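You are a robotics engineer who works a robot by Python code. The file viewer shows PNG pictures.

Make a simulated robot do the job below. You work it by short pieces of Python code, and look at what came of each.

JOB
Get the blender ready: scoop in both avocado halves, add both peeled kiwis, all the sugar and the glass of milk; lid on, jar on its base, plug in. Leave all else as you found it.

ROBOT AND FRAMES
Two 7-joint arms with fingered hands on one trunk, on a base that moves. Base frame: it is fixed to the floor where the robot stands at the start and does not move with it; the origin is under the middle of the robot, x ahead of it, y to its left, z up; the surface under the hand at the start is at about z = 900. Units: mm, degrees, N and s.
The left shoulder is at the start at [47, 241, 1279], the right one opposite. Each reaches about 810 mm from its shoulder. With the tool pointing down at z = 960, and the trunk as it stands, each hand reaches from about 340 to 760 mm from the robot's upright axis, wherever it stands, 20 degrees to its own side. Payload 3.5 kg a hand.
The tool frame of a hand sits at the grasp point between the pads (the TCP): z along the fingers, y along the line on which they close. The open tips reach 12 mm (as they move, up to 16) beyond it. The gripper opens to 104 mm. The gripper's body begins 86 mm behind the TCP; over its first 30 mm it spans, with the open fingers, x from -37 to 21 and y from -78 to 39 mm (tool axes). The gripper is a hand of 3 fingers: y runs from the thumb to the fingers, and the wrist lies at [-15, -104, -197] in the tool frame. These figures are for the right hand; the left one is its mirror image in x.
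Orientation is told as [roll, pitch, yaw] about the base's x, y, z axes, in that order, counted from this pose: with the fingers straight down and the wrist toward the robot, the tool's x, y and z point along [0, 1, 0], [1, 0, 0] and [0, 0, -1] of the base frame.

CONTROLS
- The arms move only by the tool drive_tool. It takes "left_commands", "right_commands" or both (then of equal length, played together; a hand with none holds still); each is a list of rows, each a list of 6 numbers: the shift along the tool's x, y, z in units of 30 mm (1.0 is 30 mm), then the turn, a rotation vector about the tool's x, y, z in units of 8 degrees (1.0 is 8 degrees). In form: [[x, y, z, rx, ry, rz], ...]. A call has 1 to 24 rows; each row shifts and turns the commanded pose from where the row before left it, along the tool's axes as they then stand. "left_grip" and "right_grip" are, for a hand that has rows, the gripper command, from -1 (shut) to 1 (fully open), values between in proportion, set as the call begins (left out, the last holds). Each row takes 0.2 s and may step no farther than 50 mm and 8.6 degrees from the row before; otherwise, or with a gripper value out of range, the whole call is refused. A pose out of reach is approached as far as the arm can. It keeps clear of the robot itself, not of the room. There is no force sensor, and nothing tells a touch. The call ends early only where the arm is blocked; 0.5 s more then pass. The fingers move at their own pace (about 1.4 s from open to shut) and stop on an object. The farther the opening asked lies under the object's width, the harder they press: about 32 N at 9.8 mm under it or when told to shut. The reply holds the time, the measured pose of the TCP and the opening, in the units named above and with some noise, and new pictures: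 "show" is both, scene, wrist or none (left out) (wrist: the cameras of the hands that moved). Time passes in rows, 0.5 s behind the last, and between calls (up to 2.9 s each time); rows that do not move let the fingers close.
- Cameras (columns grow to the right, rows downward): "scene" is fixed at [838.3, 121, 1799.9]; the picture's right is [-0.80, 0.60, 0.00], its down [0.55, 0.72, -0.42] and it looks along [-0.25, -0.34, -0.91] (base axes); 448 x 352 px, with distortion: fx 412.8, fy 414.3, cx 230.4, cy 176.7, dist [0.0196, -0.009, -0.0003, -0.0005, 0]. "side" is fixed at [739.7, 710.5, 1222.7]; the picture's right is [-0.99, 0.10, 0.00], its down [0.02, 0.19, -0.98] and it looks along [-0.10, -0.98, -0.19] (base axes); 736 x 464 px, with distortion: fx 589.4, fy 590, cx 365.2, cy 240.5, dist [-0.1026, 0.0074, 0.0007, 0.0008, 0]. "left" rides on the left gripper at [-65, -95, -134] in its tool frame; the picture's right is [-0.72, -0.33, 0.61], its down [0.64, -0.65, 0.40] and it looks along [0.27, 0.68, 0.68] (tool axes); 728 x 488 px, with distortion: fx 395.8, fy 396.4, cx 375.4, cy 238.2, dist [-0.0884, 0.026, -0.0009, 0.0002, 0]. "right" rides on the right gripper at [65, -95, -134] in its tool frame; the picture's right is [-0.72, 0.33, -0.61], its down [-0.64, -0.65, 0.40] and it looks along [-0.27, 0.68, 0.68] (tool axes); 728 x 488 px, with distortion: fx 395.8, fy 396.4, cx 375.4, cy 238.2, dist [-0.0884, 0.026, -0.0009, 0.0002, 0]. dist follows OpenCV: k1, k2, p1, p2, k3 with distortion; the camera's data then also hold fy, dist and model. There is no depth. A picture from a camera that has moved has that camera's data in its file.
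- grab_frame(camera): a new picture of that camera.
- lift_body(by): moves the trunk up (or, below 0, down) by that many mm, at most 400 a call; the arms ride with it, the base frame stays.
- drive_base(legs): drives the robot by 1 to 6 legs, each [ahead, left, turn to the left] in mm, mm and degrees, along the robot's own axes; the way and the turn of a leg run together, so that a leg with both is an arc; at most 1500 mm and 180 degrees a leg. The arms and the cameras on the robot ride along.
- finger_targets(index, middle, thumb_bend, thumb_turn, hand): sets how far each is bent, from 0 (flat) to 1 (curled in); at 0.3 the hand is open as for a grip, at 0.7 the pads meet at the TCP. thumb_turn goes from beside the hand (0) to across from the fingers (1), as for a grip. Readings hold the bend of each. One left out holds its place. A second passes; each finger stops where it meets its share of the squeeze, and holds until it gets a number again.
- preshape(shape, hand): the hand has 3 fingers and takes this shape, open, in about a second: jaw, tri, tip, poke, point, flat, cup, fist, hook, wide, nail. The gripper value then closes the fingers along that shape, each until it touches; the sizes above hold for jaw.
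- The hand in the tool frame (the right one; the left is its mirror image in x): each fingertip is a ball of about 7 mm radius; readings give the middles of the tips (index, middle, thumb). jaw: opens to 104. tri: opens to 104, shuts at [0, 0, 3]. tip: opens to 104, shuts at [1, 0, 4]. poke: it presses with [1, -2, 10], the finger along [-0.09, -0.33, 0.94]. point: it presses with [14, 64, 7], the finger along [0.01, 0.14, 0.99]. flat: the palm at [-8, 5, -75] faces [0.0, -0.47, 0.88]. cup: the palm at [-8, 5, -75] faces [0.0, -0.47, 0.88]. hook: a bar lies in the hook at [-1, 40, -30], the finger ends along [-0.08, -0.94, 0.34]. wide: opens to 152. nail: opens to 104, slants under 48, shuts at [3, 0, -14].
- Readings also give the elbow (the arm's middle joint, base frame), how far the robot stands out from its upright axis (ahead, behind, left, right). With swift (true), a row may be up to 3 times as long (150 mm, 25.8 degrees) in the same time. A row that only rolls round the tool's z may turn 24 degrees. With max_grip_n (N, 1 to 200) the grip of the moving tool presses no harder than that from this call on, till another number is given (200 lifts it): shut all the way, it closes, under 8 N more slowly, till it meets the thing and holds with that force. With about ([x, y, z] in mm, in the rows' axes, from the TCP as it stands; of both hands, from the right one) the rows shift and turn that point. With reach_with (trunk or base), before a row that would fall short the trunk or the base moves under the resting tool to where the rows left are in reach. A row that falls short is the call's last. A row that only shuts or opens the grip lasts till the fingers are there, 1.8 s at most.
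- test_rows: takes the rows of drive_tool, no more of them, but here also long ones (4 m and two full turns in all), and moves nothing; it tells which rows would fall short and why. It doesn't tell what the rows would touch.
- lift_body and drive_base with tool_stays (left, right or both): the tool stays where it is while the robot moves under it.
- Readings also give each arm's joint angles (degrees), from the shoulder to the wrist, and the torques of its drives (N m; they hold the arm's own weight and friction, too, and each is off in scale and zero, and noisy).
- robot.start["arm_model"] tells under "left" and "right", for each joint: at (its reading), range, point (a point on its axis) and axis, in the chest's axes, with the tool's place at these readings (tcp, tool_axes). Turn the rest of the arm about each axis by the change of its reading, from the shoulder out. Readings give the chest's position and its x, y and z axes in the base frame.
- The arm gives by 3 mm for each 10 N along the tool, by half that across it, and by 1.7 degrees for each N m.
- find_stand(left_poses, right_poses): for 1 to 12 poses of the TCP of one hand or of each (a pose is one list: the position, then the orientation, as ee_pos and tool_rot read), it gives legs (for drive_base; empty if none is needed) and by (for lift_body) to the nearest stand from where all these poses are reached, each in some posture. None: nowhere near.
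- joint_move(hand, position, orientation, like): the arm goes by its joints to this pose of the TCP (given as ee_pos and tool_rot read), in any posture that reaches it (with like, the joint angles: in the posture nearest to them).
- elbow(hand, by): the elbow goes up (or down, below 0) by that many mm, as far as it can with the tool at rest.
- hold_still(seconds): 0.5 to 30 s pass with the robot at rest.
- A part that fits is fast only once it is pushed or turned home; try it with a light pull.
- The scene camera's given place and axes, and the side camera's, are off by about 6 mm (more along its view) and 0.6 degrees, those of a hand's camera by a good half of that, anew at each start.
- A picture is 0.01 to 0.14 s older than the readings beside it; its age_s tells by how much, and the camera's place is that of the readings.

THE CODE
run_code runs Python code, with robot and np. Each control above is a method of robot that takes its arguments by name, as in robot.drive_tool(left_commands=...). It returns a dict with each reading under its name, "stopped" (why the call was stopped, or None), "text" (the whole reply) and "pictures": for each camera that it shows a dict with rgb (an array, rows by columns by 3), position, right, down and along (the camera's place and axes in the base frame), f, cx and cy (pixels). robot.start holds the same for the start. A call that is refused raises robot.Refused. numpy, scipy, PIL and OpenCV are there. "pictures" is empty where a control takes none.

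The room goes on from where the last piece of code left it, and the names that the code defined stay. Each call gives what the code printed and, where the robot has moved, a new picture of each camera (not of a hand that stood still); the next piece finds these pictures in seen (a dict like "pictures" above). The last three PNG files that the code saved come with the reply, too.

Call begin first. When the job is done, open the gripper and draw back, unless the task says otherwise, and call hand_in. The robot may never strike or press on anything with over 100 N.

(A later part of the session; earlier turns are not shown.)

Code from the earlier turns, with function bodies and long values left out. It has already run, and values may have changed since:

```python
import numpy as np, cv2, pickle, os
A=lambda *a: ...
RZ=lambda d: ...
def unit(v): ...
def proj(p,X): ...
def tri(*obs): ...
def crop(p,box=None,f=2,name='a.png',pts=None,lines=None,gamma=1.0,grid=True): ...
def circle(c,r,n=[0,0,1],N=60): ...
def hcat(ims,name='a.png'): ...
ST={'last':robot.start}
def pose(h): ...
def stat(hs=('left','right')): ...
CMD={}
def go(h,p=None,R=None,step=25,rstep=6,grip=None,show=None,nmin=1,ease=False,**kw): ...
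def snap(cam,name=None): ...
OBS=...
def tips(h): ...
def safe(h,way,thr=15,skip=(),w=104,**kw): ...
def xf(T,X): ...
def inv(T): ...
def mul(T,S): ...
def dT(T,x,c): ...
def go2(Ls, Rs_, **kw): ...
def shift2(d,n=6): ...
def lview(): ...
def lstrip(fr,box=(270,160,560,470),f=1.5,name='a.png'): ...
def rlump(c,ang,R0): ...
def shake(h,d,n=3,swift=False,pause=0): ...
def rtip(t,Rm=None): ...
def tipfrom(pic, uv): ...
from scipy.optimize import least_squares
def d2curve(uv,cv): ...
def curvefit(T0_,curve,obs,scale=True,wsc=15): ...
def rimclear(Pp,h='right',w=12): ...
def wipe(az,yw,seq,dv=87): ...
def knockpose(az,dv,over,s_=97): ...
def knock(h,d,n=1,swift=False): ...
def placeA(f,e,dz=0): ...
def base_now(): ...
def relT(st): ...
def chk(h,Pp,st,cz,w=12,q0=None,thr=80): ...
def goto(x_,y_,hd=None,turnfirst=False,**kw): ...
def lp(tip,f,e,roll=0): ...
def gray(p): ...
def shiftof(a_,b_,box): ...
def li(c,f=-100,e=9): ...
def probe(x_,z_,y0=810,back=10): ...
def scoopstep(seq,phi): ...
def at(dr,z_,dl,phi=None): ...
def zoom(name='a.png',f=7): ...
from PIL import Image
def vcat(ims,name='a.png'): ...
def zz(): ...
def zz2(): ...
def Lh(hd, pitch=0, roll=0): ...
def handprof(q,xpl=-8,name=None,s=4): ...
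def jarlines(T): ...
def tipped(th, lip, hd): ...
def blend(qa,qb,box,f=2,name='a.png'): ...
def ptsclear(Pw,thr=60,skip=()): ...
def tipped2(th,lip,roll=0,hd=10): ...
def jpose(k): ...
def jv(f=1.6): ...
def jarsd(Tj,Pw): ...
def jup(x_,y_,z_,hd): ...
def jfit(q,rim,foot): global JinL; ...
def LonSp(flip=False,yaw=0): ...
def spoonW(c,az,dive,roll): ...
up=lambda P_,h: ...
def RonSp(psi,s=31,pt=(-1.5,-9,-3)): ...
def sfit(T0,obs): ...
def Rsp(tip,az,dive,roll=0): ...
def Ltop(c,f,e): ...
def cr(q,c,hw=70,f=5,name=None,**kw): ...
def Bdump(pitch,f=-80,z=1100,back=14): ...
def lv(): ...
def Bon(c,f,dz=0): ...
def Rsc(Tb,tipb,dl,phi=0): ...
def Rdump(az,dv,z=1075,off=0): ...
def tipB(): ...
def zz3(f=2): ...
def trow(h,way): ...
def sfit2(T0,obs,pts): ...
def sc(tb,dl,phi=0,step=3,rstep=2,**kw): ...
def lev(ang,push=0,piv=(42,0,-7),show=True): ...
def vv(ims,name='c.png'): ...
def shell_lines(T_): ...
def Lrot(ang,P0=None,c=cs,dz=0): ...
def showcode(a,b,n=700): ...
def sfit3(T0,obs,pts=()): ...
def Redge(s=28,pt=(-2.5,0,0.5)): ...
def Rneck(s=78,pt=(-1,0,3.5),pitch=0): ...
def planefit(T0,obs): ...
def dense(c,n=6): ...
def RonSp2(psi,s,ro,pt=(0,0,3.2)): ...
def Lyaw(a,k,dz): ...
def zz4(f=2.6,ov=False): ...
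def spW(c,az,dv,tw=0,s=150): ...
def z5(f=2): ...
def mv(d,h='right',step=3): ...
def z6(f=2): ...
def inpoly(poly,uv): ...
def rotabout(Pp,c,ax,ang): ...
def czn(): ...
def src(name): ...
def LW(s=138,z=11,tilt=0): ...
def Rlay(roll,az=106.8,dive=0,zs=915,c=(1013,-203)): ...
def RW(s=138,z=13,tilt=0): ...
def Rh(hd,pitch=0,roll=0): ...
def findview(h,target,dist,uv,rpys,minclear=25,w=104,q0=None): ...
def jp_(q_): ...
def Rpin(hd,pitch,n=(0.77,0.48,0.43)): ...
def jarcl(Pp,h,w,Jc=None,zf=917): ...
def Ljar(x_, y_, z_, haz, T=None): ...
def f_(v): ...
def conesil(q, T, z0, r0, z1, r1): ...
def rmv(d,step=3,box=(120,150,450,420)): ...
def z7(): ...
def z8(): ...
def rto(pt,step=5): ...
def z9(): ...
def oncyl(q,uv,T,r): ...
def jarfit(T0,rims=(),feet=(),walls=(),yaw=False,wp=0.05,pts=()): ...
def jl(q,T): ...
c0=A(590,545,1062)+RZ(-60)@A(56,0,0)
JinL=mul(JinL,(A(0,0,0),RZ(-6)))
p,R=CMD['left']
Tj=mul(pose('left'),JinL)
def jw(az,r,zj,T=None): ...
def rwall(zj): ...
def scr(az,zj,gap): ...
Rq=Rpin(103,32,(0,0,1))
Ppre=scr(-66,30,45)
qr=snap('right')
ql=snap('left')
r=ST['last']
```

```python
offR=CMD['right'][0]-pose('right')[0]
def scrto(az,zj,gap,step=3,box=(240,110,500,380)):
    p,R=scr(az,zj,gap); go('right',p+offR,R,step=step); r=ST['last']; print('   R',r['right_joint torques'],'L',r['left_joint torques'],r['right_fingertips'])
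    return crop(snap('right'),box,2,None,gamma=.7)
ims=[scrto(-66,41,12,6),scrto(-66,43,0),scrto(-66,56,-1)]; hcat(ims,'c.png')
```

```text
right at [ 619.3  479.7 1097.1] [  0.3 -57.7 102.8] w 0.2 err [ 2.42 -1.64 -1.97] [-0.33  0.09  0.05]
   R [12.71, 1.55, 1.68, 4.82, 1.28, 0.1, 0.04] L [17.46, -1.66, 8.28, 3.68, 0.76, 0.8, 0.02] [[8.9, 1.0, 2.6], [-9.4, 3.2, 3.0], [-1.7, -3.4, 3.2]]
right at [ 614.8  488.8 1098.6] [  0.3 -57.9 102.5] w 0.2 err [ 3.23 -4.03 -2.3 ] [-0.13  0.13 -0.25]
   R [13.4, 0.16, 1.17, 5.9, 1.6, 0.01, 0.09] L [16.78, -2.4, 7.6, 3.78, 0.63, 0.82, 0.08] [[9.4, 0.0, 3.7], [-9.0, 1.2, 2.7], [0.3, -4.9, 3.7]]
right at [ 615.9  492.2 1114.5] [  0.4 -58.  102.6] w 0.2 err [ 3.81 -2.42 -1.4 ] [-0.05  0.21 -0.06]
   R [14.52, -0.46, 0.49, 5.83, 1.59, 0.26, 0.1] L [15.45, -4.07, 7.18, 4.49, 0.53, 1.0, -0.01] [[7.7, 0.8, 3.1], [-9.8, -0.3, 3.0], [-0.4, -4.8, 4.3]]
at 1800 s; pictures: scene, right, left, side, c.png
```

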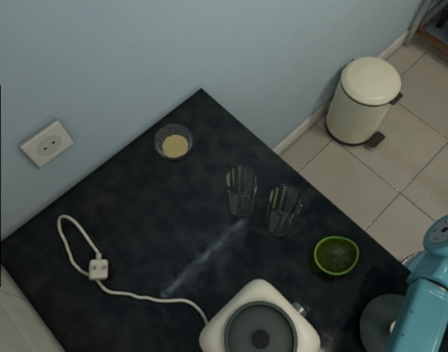

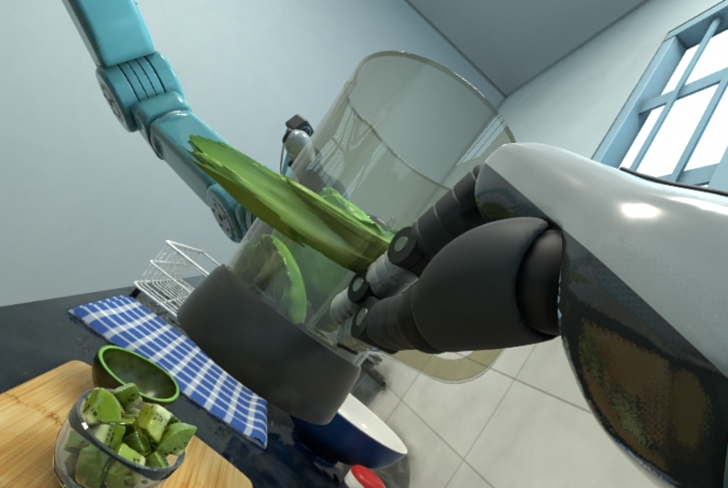

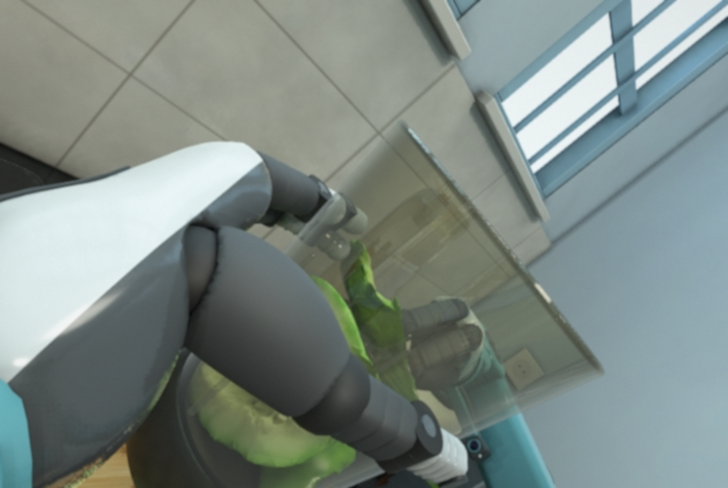

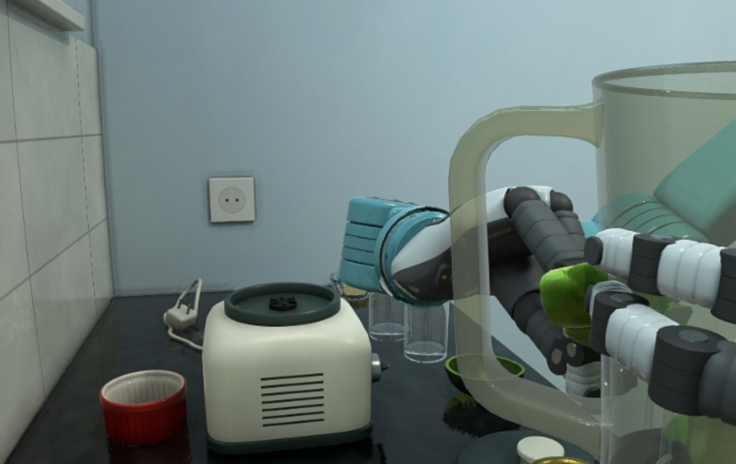

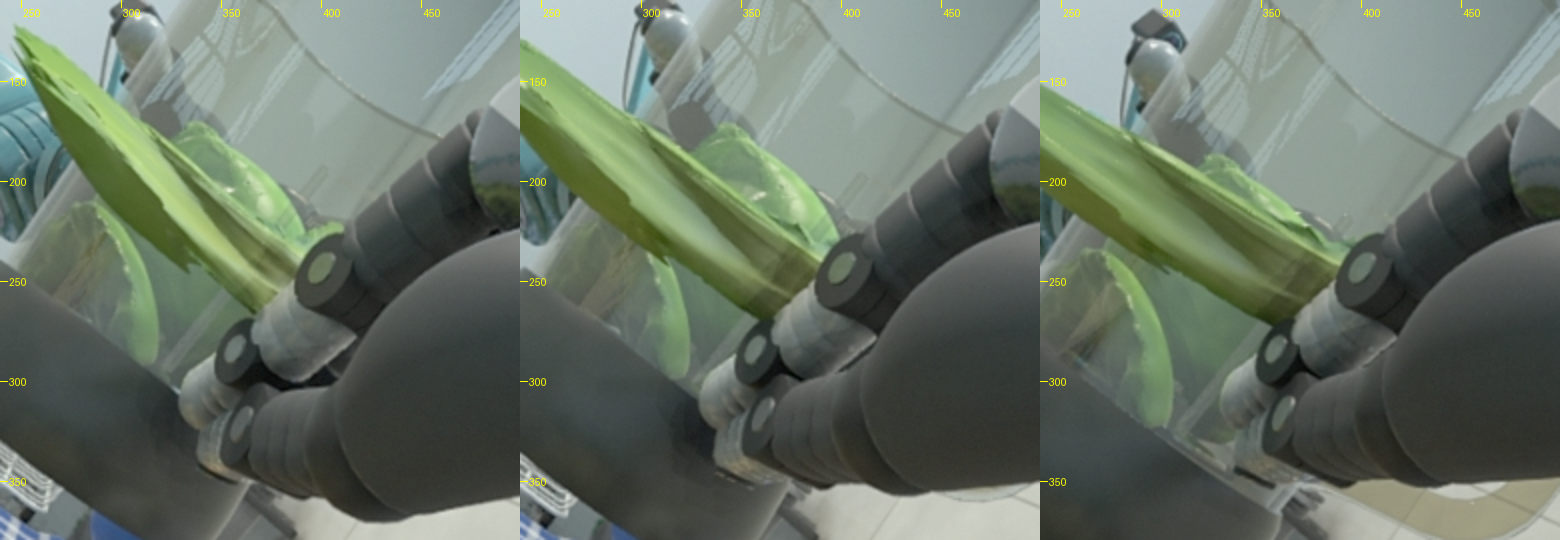

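```python
def z10():
    a=crop(snap('left'),(290,150,560,420),2,None,gamma=.7); b=crop(snap('side'),(440,50,736,420),1.46,None,gamma=.8); c_=crop(snap('right'),(180,90,460,360),2,None,gamma=.7)
    im=Image.new('RGB',(a.width+b.width+c_.width,a.height)); im.paste(a,(0,0)); im.paste(b,(a.width,0)); im.paste(c_,(a.width+b.width,0)); return im
i0=z10(); scrto(-68,72,-1); i1=z10(); scrto(-71,88,-1); i2=z10(); vv([i0,i1,i2])
```

```text
right at [ 615.2  489.5 1128.3] [  0.5 -58.  102.6] w 0.2 err [ 4.3  -3.22 -1.68] [-0.06  0.26  0.02]
   R [14.47, 0.13, 0.53, 6.13, 1.61, 0.25, 0.11] L [15.38, -4.28, 7.35, 4.08, 0.48, 0.9, -0.06] [[7.9, 0.2, 3.9], [-9.8, -0.3, 3.0], [-0.4, -4.8, 4.3]]
right at [ 612.9  487.1 1143.1] [  0.5 -58.  102.5] w 0.2 err [ 4.71 -2.95 -3.06] [-0.06  0.26 -0.08]
   R [14.36, 0.03, 0.52, 6.06, 1.51, 0.19, 0.15] L [15.64, -4.1, 7.37, 3.87, 0.5, 0.82, -0.07] [[7.9, 0.2, 3.9], [-9.8, -0.3, 3.0], [0.2, -4.9, 4.0]]
at 1806 s; pictures: scene, right, side, c.png
```

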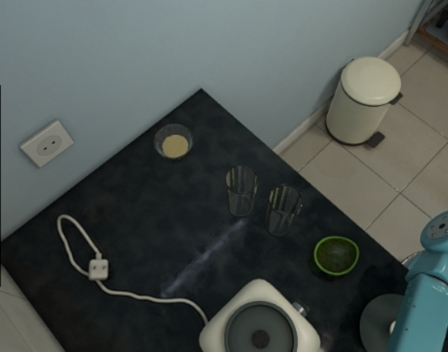

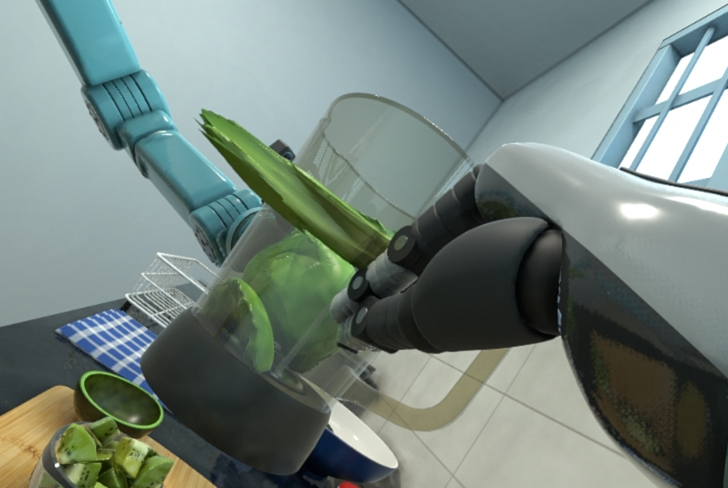

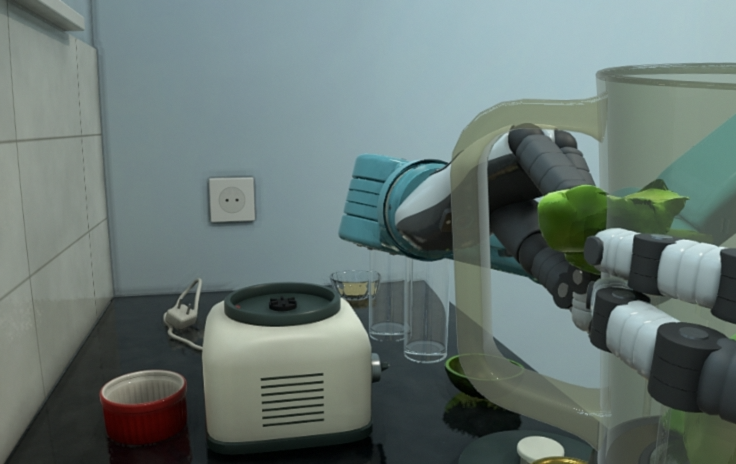

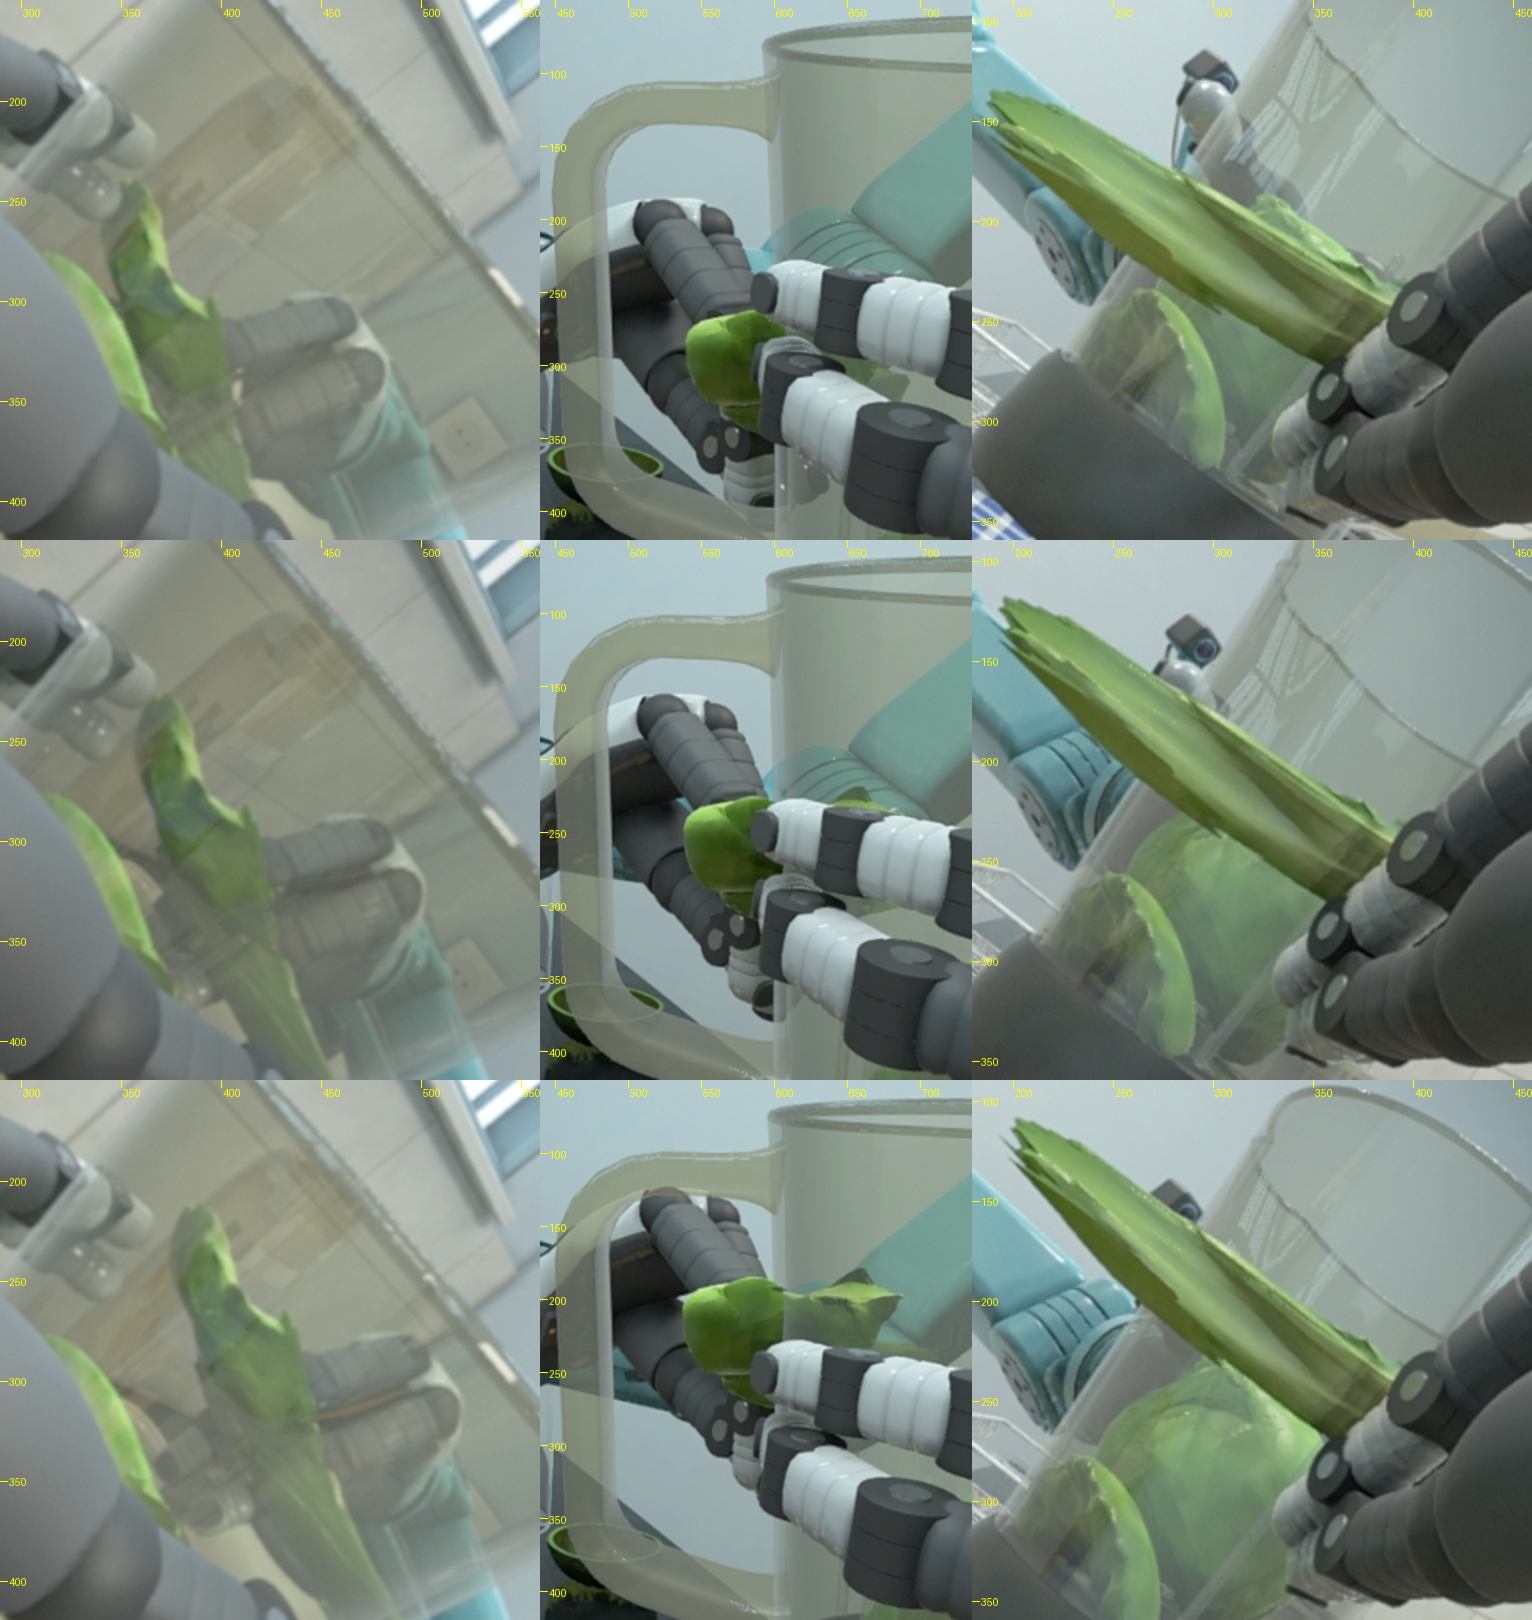

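```python
scrto(-82,93,-1.5); i1=z10(); scrto(-94,98,-1.5); i2=z10(); vv([i1,i2])
```

```text
right at [ 603.2  483.6 1149.9] [  0.8 -58.1 101.8] w 0.2 err [ 6.08 -3.46 -1.55] [ 0.01  0.43 -0.52]
   R [13.15, -0.85, -0.11, 6.85, 1.89, -0.51, 0.12] L [17.2, -3.57, 7.63, 2.97, 0.59, -0.16, -0.06] [[7.9, 0.2, 3.9], [-9.8, -1.2, 2.0], [0.2, -4.9, 4.0]]
right at [ 590.2  482.2 1155.3] [  0.8 -58.3 102. ] w 0.2 err [ 6.05 -3.07 -2.03] [ 0.2   0.48 -0.32]
   R [12.33, 0.62, 0.22, 7.03, 1.69, -0.13, 0.12] L [16.28, -3.95, 7.6, 3.19, 0.4, 0.06, -0.14] [[7.9, 0.2, 3.9], [-10.0, -1.1, 3.1], [0.2, -4.9, 4.0]]
at 1812 s; pictures: scene, right, side, c.png
```

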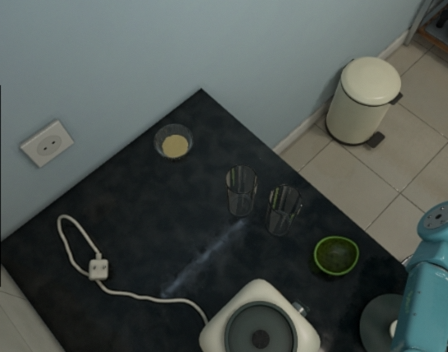

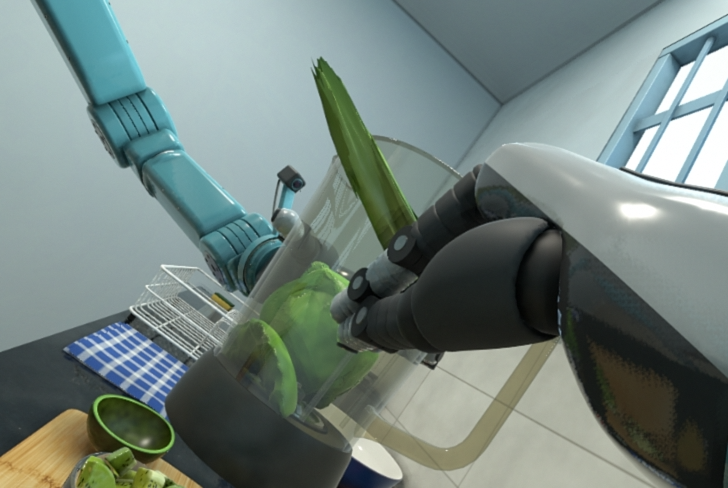

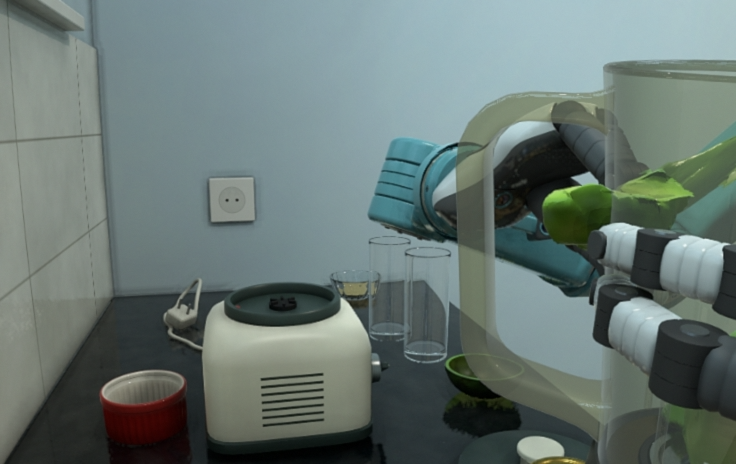

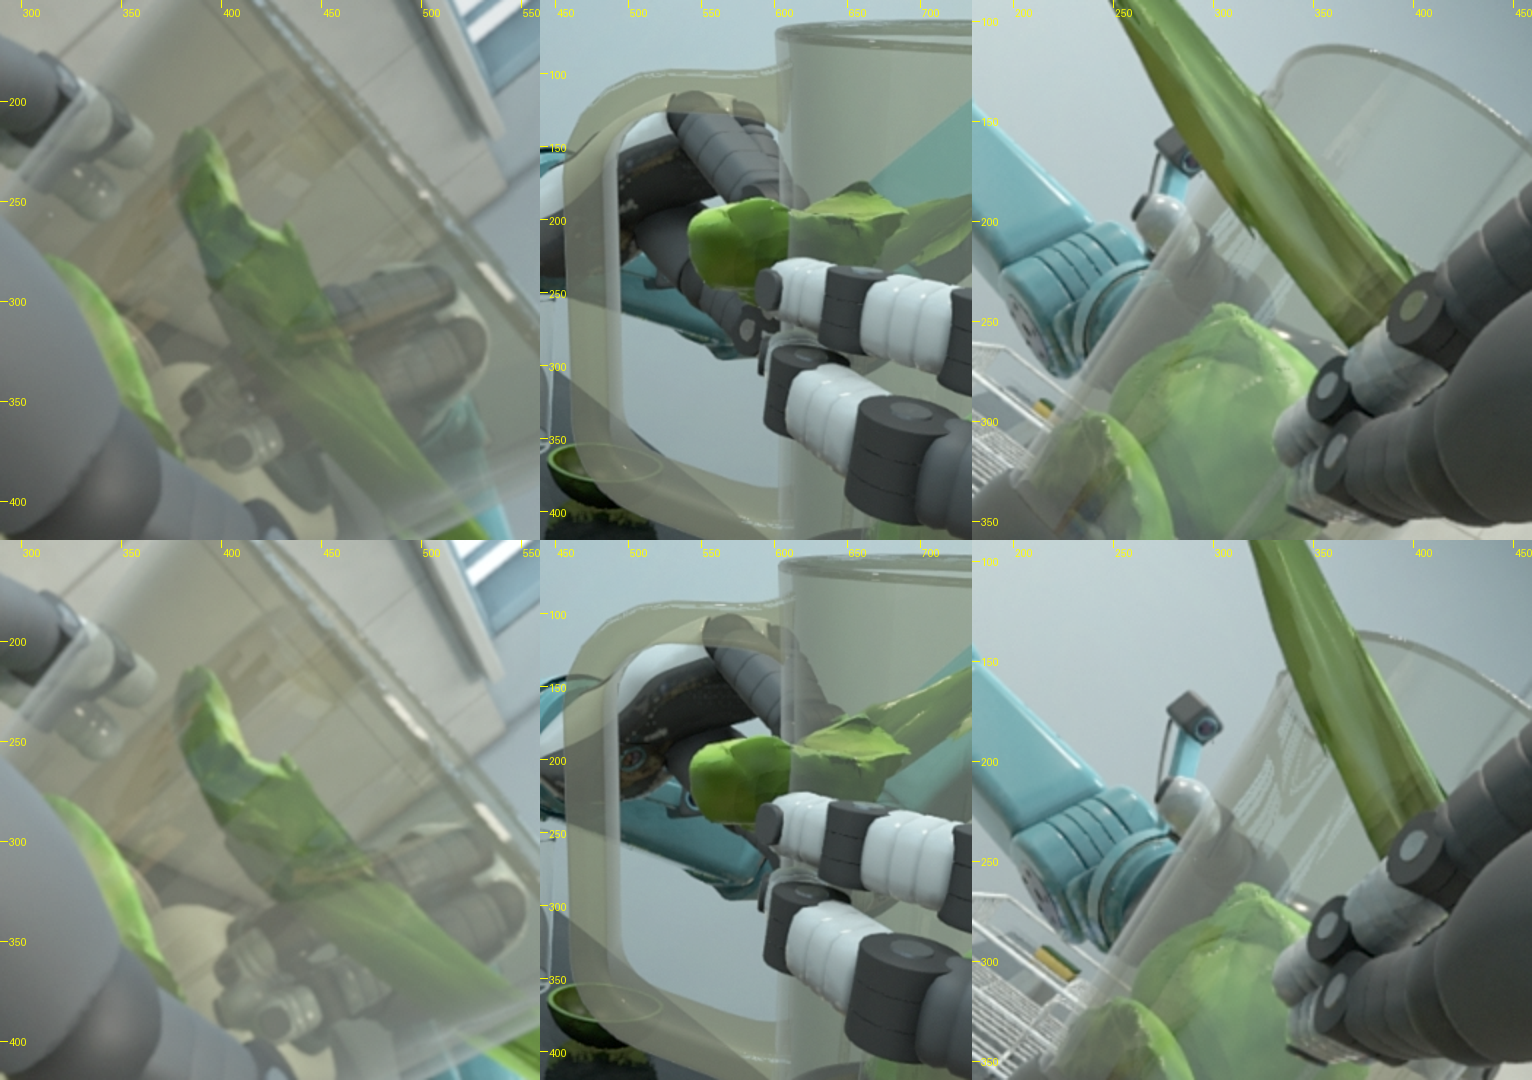

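```python
scrto(-90,86,3,5); scrto(-71,84,2,5); scrto(-71,104,-1); i1=z10(); scrto(-71,118,-1); i2=z10(); vv([i1,i2])
```

```text
right at [ 592.7  481.1 1145. ] [  0.5 -58.2 102.4] w 0.2 err [ 4.68 -2.55 -1.31] [ 0.14  0.3  -0.18]
   R [11.69, 0.74, 0.33, 5.55, 1.05, -0.13, 0.04] L [17.65, -3.18, 8.29, 4.5, 0.71, 0.56, 0.03] [[7.9, 0.2, 3.9], [-10.1, 0.4, 3.3], [0.0, -4.5, 3.9]]
right at [ 612.2  485.3 1142.1] [  0.3 -58.1 102.8] w 0.2 err [ 3.88 -1.74 -1.51] [0.06 0.18 0.05]
   R [13.58, 0.85, 1.12, 5.56, 1.03, 0.55, 0.06] L [16.12, -3.76, 7.68, 4.83, 0.53, 1.23, -0.02] [[7.9, 0.2, 3.9], [-10.1, 0.4, 3.3], [0.0, -4.5, 3.9]]
right at [ 614.1  484.5 1160.7] [  0.4 -58.1 102.6] w 0.2 err [ 3.06 -3.46 -2.82] [ 0.05  0.23 -0.06]
   R [14.84, 0.17, 1.02, 5.61, 1.53, 0.69, 0.05] L [15.54, -4.05, 6.7, 4.4, 0.24, 1.1, -0.19] [[7.9, 0.2, 3.9], [-10.1, 0.4, 3.3], [0.0, -4.5, 3.9]]
right at [ 614.3  483.4 1174.9] [  0.4 -58.1 102.5] w 0.2 err [ 4.34 -3.49 -3.23] [ 0.05  0.23 -0.16]
   R [13.75, 1.34, 1.5, 5.65, 1.31, 0.6, 0.13] L [16.6, -3.35, 6.98, 4.02, 0.32, 1.0, -0.06] [[7.9, 0.2, 3.9], [-10.1, 0.4, 3.3], [0.0, -4.5, 3.9]]
at 1821 s; pictures: scene, right, side, c.png
```

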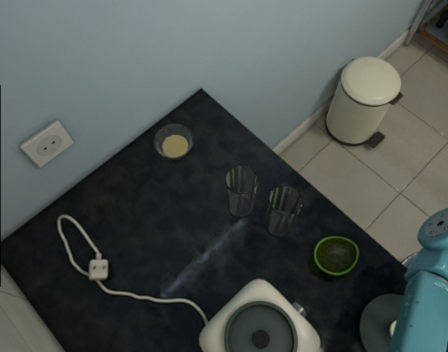

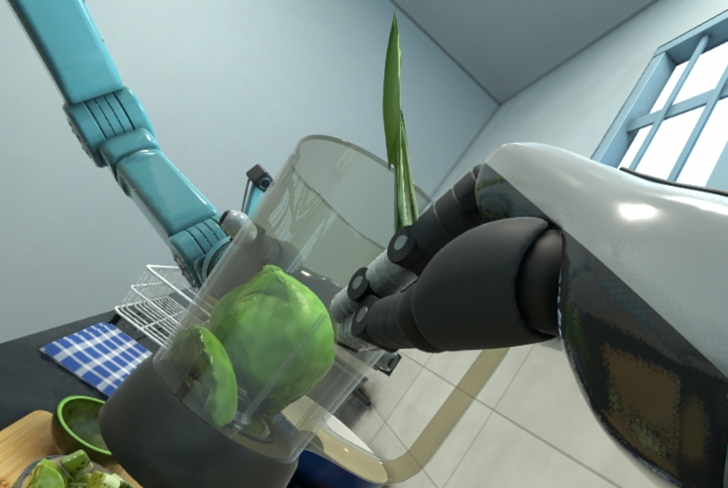

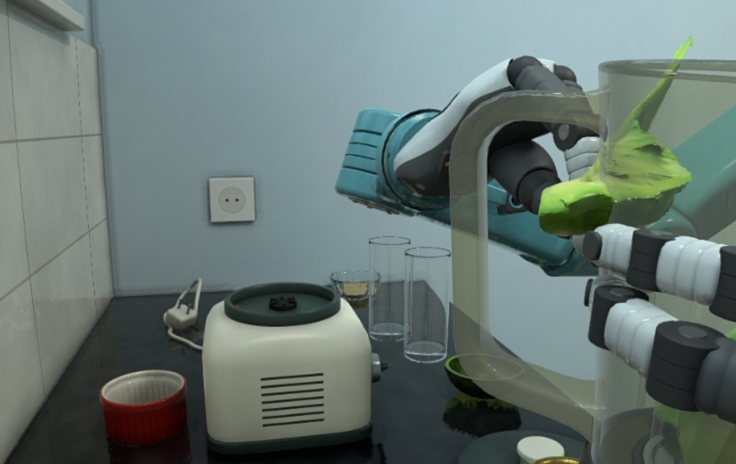

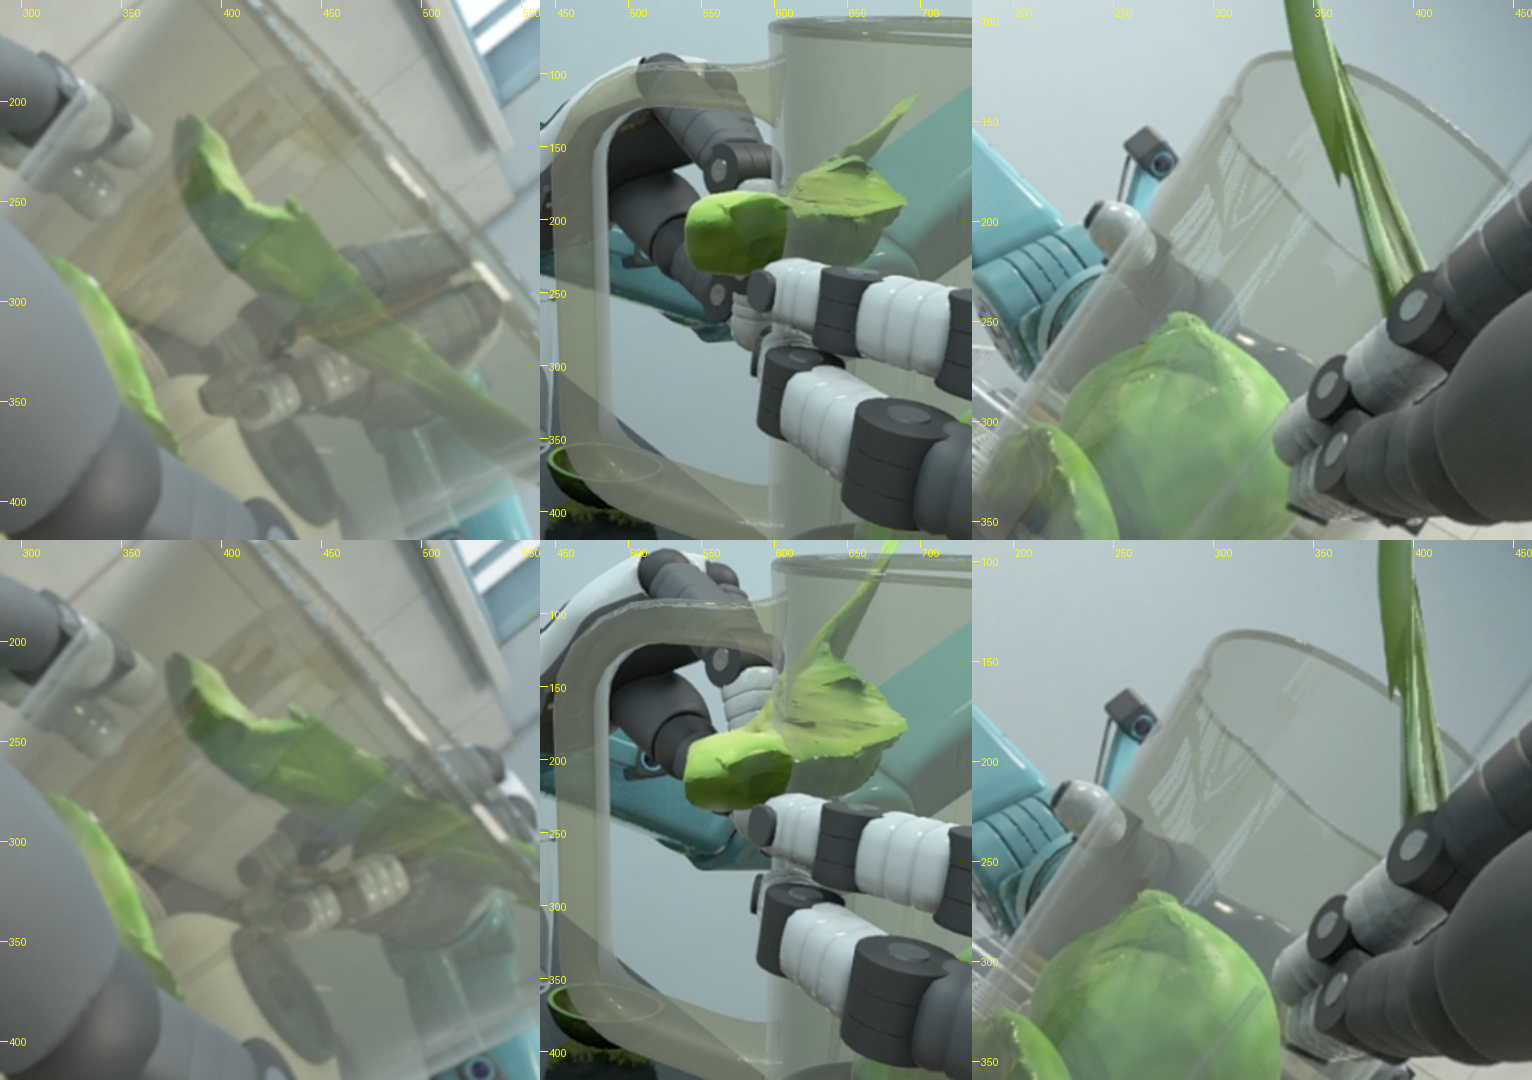

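```python
for n in ['scr','scrto','z10','jw','rwall','oncyl','Ljar','safe','go2','chk']:
    try: src(n)
    except Exception as e: print(n,e)
print(stat())
```

```text
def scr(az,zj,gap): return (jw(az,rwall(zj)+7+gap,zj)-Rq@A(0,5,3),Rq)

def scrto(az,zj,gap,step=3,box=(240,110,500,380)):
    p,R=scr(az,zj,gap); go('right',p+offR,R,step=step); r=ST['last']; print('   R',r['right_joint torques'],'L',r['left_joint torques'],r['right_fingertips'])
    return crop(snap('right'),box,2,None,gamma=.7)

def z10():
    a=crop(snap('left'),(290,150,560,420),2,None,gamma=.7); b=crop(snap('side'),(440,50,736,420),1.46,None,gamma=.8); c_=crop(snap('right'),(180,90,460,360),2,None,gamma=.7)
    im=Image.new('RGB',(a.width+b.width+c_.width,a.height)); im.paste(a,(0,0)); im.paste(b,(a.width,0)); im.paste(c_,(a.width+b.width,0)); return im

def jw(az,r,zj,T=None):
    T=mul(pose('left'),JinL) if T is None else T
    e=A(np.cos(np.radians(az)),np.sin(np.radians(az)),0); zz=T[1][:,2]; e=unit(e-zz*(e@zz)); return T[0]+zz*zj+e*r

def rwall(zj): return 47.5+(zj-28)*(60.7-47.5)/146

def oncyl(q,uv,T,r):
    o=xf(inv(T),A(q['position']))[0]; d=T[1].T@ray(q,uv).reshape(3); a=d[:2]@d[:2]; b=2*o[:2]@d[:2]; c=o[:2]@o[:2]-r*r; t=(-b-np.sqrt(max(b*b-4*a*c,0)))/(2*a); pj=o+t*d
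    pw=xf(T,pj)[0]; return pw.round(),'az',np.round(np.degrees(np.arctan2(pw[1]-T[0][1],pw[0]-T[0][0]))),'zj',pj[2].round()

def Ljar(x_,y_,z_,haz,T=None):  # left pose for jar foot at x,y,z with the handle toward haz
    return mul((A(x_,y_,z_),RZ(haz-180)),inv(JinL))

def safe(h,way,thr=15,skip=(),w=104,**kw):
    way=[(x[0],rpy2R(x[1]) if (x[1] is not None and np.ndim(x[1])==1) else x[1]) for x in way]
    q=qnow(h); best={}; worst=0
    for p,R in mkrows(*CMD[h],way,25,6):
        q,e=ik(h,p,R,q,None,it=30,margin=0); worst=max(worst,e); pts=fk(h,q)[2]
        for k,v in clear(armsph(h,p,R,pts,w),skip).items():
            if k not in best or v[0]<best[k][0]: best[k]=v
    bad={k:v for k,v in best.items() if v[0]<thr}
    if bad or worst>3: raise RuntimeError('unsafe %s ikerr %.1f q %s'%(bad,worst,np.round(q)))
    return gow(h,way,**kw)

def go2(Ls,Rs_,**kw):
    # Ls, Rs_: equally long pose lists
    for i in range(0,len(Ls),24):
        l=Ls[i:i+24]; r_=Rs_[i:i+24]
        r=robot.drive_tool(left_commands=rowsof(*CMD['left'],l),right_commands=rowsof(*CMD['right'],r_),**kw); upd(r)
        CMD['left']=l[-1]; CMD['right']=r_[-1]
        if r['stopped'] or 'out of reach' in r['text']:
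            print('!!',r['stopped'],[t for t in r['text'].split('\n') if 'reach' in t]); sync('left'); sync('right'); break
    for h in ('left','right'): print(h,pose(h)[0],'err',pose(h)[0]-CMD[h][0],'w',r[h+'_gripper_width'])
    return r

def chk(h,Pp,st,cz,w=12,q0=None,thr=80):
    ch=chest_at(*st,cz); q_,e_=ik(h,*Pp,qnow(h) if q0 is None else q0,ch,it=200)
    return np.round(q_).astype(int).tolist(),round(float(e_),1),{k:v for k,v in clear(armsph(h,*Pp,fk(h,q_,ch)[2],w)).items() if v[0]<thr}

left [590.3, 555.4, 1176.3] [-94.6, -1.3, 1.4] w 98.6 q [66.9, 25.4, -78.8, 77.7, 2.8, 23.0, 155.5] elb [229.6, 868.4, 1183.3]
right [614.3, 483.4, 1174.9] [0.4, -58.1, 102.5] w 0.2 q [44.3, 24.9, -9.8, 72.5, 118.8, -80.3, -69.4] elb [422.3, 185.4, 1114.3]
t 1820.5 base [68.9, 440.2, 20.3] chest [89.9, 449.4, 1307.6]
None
at 1821 s; pictures: none, as the robot has not moved
```

```python
a=snap('left','L.png'); b=snap('right','R.png'); c_=snap('side','S.png')
print(offR, Rq)
print(ST['last']['right_fingertips'])
```

```text
[-3.13  0.42  1.1 ] [[-0.97 -0.12 -0.19]
 [-0.22  0.52  0.83]
 [ 0.    0.85 -0.53]]
[[7.9, 0.2, 3.9], [-10.1, 0.4, 3.3], [0.0, -4.5, 3.9]]
at 1823 s; pictures: none, as the robot has not moved
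```

View /workdir/runs/start0/L.png

```text
The path /workdir/runs/start0/L.png does not exist. Please provide a valid path.
```

View /workdir/runs/start0/R.png

```text
The path /workdir/runs/start0/R.png does not exist. Please provide a valid path.
```

View /workdir/runs/start0/S.png

```text
The path /workdir/runs/start0/S.png does not exist. Please provide a valid path.
```

```python
src('snap'); src('crop'); src('vv')
import os; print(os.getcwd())
Image.fromarray(a['rgb']).save('L.png'); Image.fromarray(b['rgb']).save('R.png'); Image.fromarray(c_['rgb']).save('S.png')
```

```text
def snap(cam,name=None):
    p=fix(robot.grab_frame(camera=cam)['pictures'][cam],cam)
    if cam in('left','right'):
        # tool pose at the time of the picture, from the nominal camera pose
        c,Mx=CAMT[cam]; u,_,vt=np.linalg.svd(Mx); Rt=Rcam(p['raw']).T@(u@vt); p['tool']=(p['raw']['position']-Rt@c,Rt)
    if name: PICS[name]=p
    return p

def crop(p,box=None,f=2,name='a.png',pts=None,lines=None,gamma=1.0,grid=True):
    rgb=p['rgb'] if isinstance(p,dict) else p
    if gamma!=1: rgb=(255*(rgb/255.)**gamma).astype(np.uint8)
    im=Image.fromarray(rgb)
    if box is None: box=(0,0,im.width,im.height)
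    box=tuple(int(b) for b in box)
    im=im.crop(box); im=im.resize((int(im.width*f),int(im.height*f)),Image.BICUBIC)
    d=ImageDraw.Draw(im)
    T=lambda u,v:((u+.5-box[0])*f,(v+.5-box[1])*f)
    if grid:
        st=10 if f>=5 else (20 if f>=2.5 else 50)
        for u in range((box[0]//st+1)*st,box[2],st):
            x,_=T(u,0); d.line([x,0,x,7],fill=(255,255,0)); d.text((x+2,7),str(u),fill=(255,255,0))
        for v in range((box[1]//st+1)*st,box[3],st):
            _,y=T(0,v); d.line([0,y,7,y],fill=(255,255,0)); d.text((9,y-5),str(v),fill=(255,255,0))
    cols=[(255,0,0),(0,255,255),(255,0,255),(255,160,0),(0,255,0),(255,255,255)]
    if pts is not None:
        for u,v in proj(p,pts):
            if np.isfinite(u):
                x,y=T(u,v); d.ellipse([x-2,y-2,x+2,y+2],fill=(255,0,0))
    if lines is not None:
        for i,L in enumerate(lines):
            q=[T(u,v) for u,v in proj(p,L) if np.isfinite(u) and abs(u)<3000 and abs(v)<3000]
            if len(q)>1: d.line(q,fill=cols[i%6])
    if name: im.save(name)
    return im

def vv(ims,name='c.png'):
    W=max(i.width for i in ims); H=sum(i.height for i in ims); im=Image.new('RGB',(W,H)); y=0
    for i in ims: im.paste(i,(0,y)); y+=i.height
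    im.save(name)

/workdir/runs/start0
at 1823 s; pictures: L.png, R.png, S.png
```

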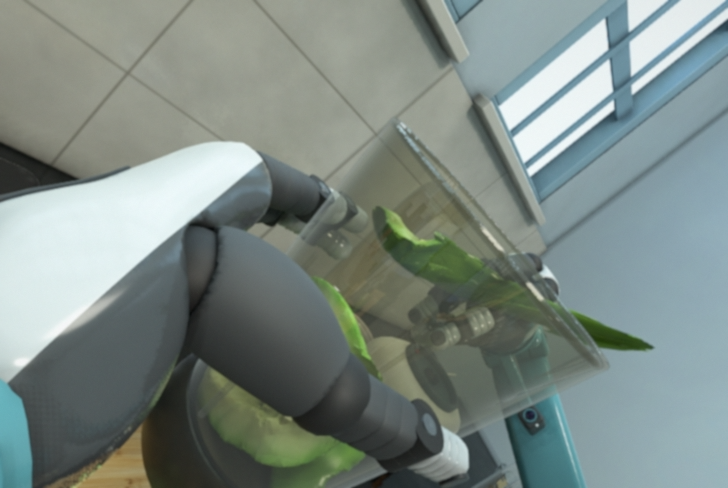

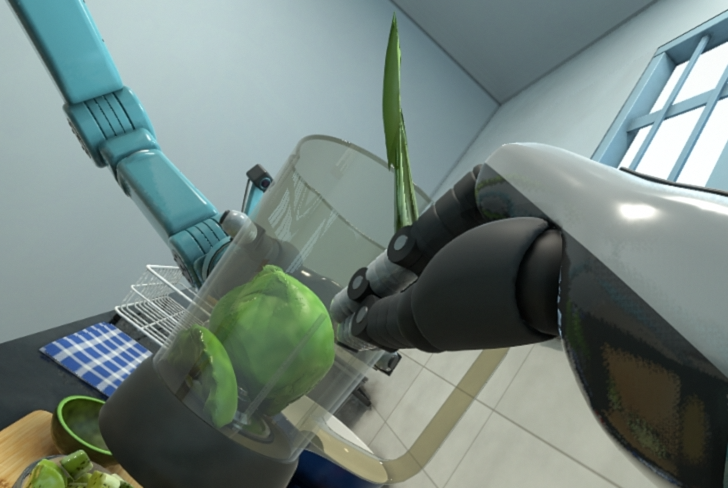

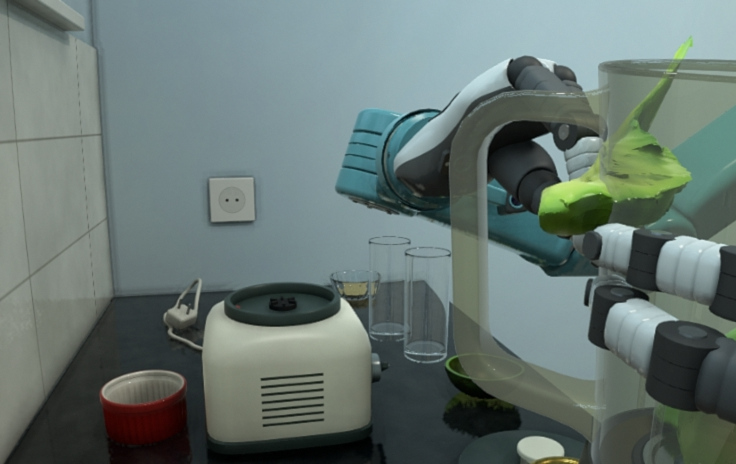

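```python
TJn=mul(pose('left'),JinL); print(TJn[0].round(1), TJn[1].round(2))
i1=crop(c_,(500,20,736,280),3.5,None,gamma=.8); i2=crop(a,(340,150,680,400),3,None,gamma=.7)
vv([i1,i2])
for uv in [(540,215),(575,235),(580,182),(610,205),(640,225),(690,180),(640,130),(692,38)]:
    print('side',uv,oncyl(c_,uv,TJn,68))
```

```text
[ 592.4  548.3 1060.5] [[-0.81 -0.58 -0.01]
 [ 0.58 -0.81  0.01]
 [-0.01  0.    1.  ]]
side (540, 215) (array([ 659.,  521., 1186.]), 'az', np.float64(-22.0), 'zj', np.float64(124.0))
side (575, 235) (array([ 660.,  550., 1184.]), 'az', np.float64(2.0), 'zj', np.float64(123.0))
side (580, 182) (array([ 659.,  551., 1200.]), 'az', np.float64(2.0), 'zj', np.float64(139.0))
side (610, 205) (array([ 657.,  566., 1195.]), 'az', np.float64(15.0), 'zj', np.float64(134.0))
side (640, 225) (array([ 654.,  576., 1191.]), 'az', np.float64(24.0), 'zj', np.float64(130.0))
side (690, 180) (array([ 648.,  587., 1204.]), 'az', np.float64(35.0), 'zj', np.float64(143.0))
side (640, 130) (array([ 655.,  574., 1216.]), 'az', np.float64(23.0), 'zj', np.float64(155.0))
side (692, 38) (array([ 649.,  585., 1238.]), 'az', np.float64(33.0), 'zj', np.float64(177.0))
at 1823 s; pictures: c.png
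```

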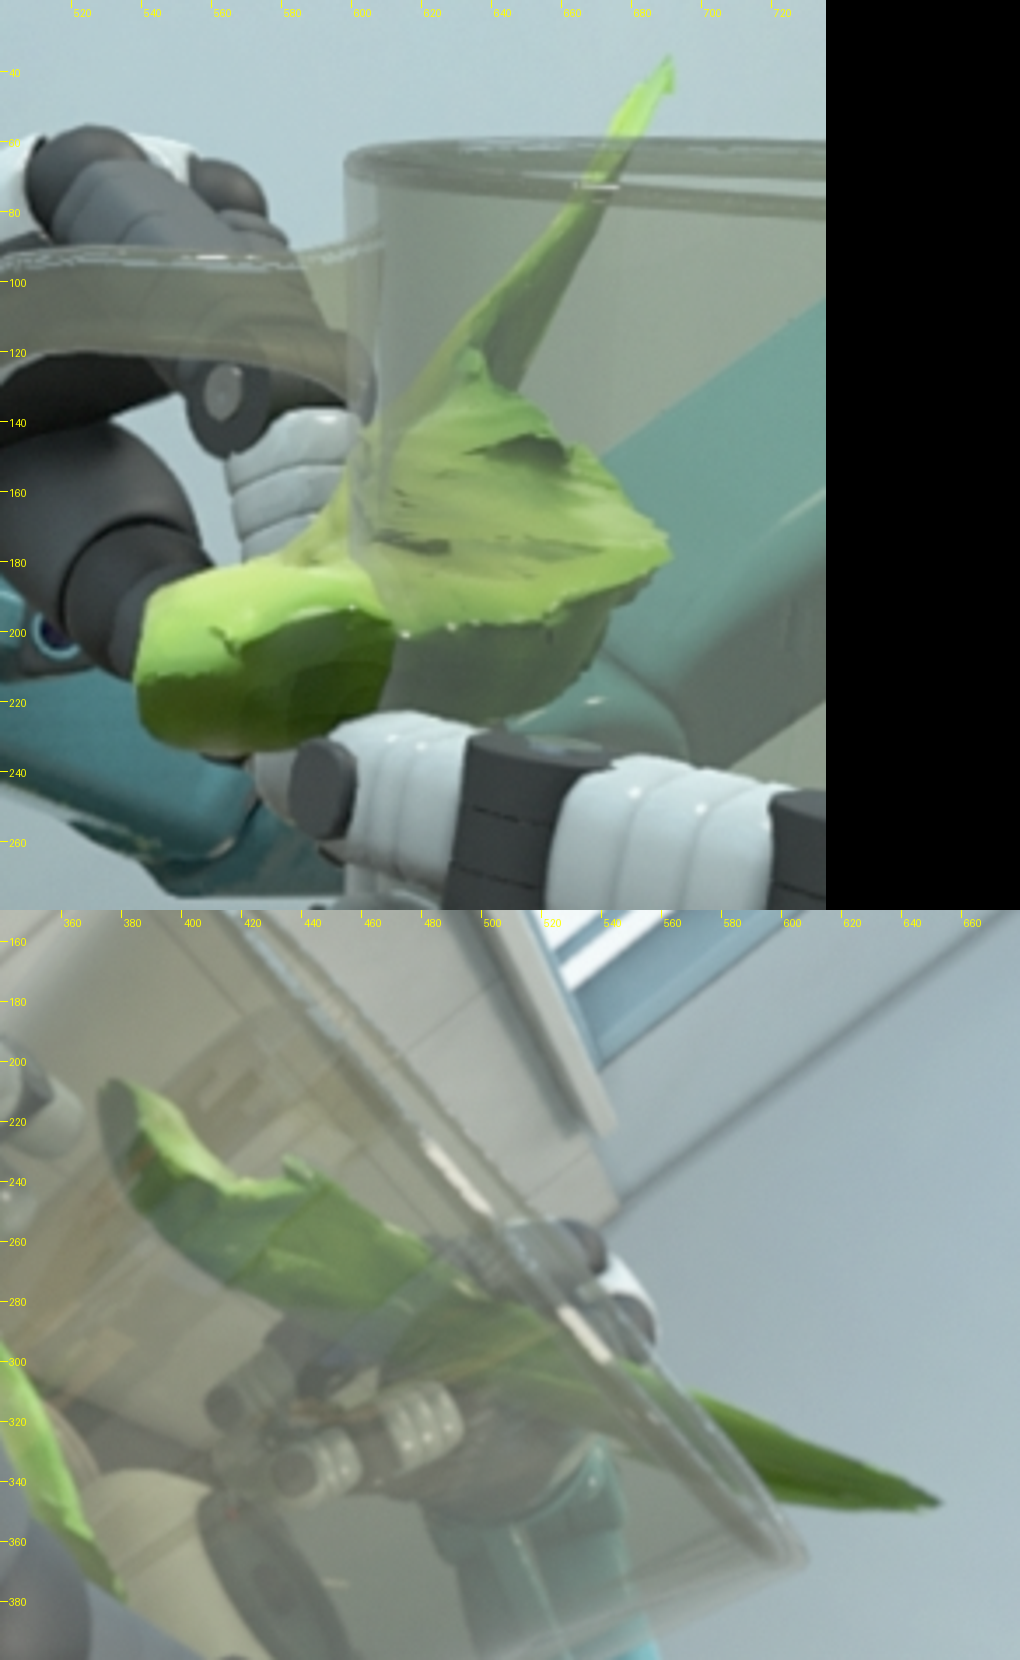

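```python
def jc(p,T=None):
    T=mul(pose('left'),JinL) if T is None else T
    pj=xf(inv(T),p)[0]; d=p-T[0]-T[1][:,2]*pj[2]
    return 'az %.0f r %.0f zj %.0f (wall %.0f)'%(np.degrees(np.arctan2(d[1],d[0])),np.hypot(*pj[:2]),pj[2],rwall(pj[2]))
for nm,uvl,uvs in [('far end',(380,222),(590,212)),('tail',(653,348),(692,37)),('corner',(438,234),(690,178)),('corner2',(438,234),(637,122)),('c3',(425,260),(690,178))]:
    p_,res=tri((a,uvl),(c_,uvs)); print(nm,p_.round(),np.round(res,1),jc(p_))
p_,res=tri((a,(653,348)),(b,(394,13))); print('tail',p_.round(),res,jc(p_))
for t in tips('left'): print('Ltip',jc(np.array(t)))
for t in tips('right'): print('Rtip',jc(np.array(t)))
```

```text
far end [ 652.  543. 1192.] [2.2 2.2] az -6 r 61 zj 131 (wall 57)
tail [ 549.  440. 1264.] [1.9 1.9] az -111 r 118 zj 203 (wall 63)
corner [ 618.  544. 1209.] [8. 8.] az -12 r 27 zj 148 (wall 58)
corner2 [ 630.  530. 1217.] [1.5 1.5] az -27 r 43 zj 156 (wall 59)
c3 [ 614.  539. 1202.] [1.7 1.7] az -25 r 25 zj 141 (wall 58)
tail [ 549.  439. 1267.] [0.3, 0.3] az -110 r 119 zj 205 (wall 64)
Ltip az 6 r 61 zj 124 (wall 56)
Ltip az 2 r 57 zj 107 (wall 55)
Ltip az 177 r 63 zj 115 (wall 55)
Rtip az -78 r 66 zj 112 (wall 55)
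Rtip az -62 r 69 zj 112 (wall 55)
Rtip az -71 r 69 zj 108 (wall 55)
at 1823 s; pictures: none, as the robot has not moved
```

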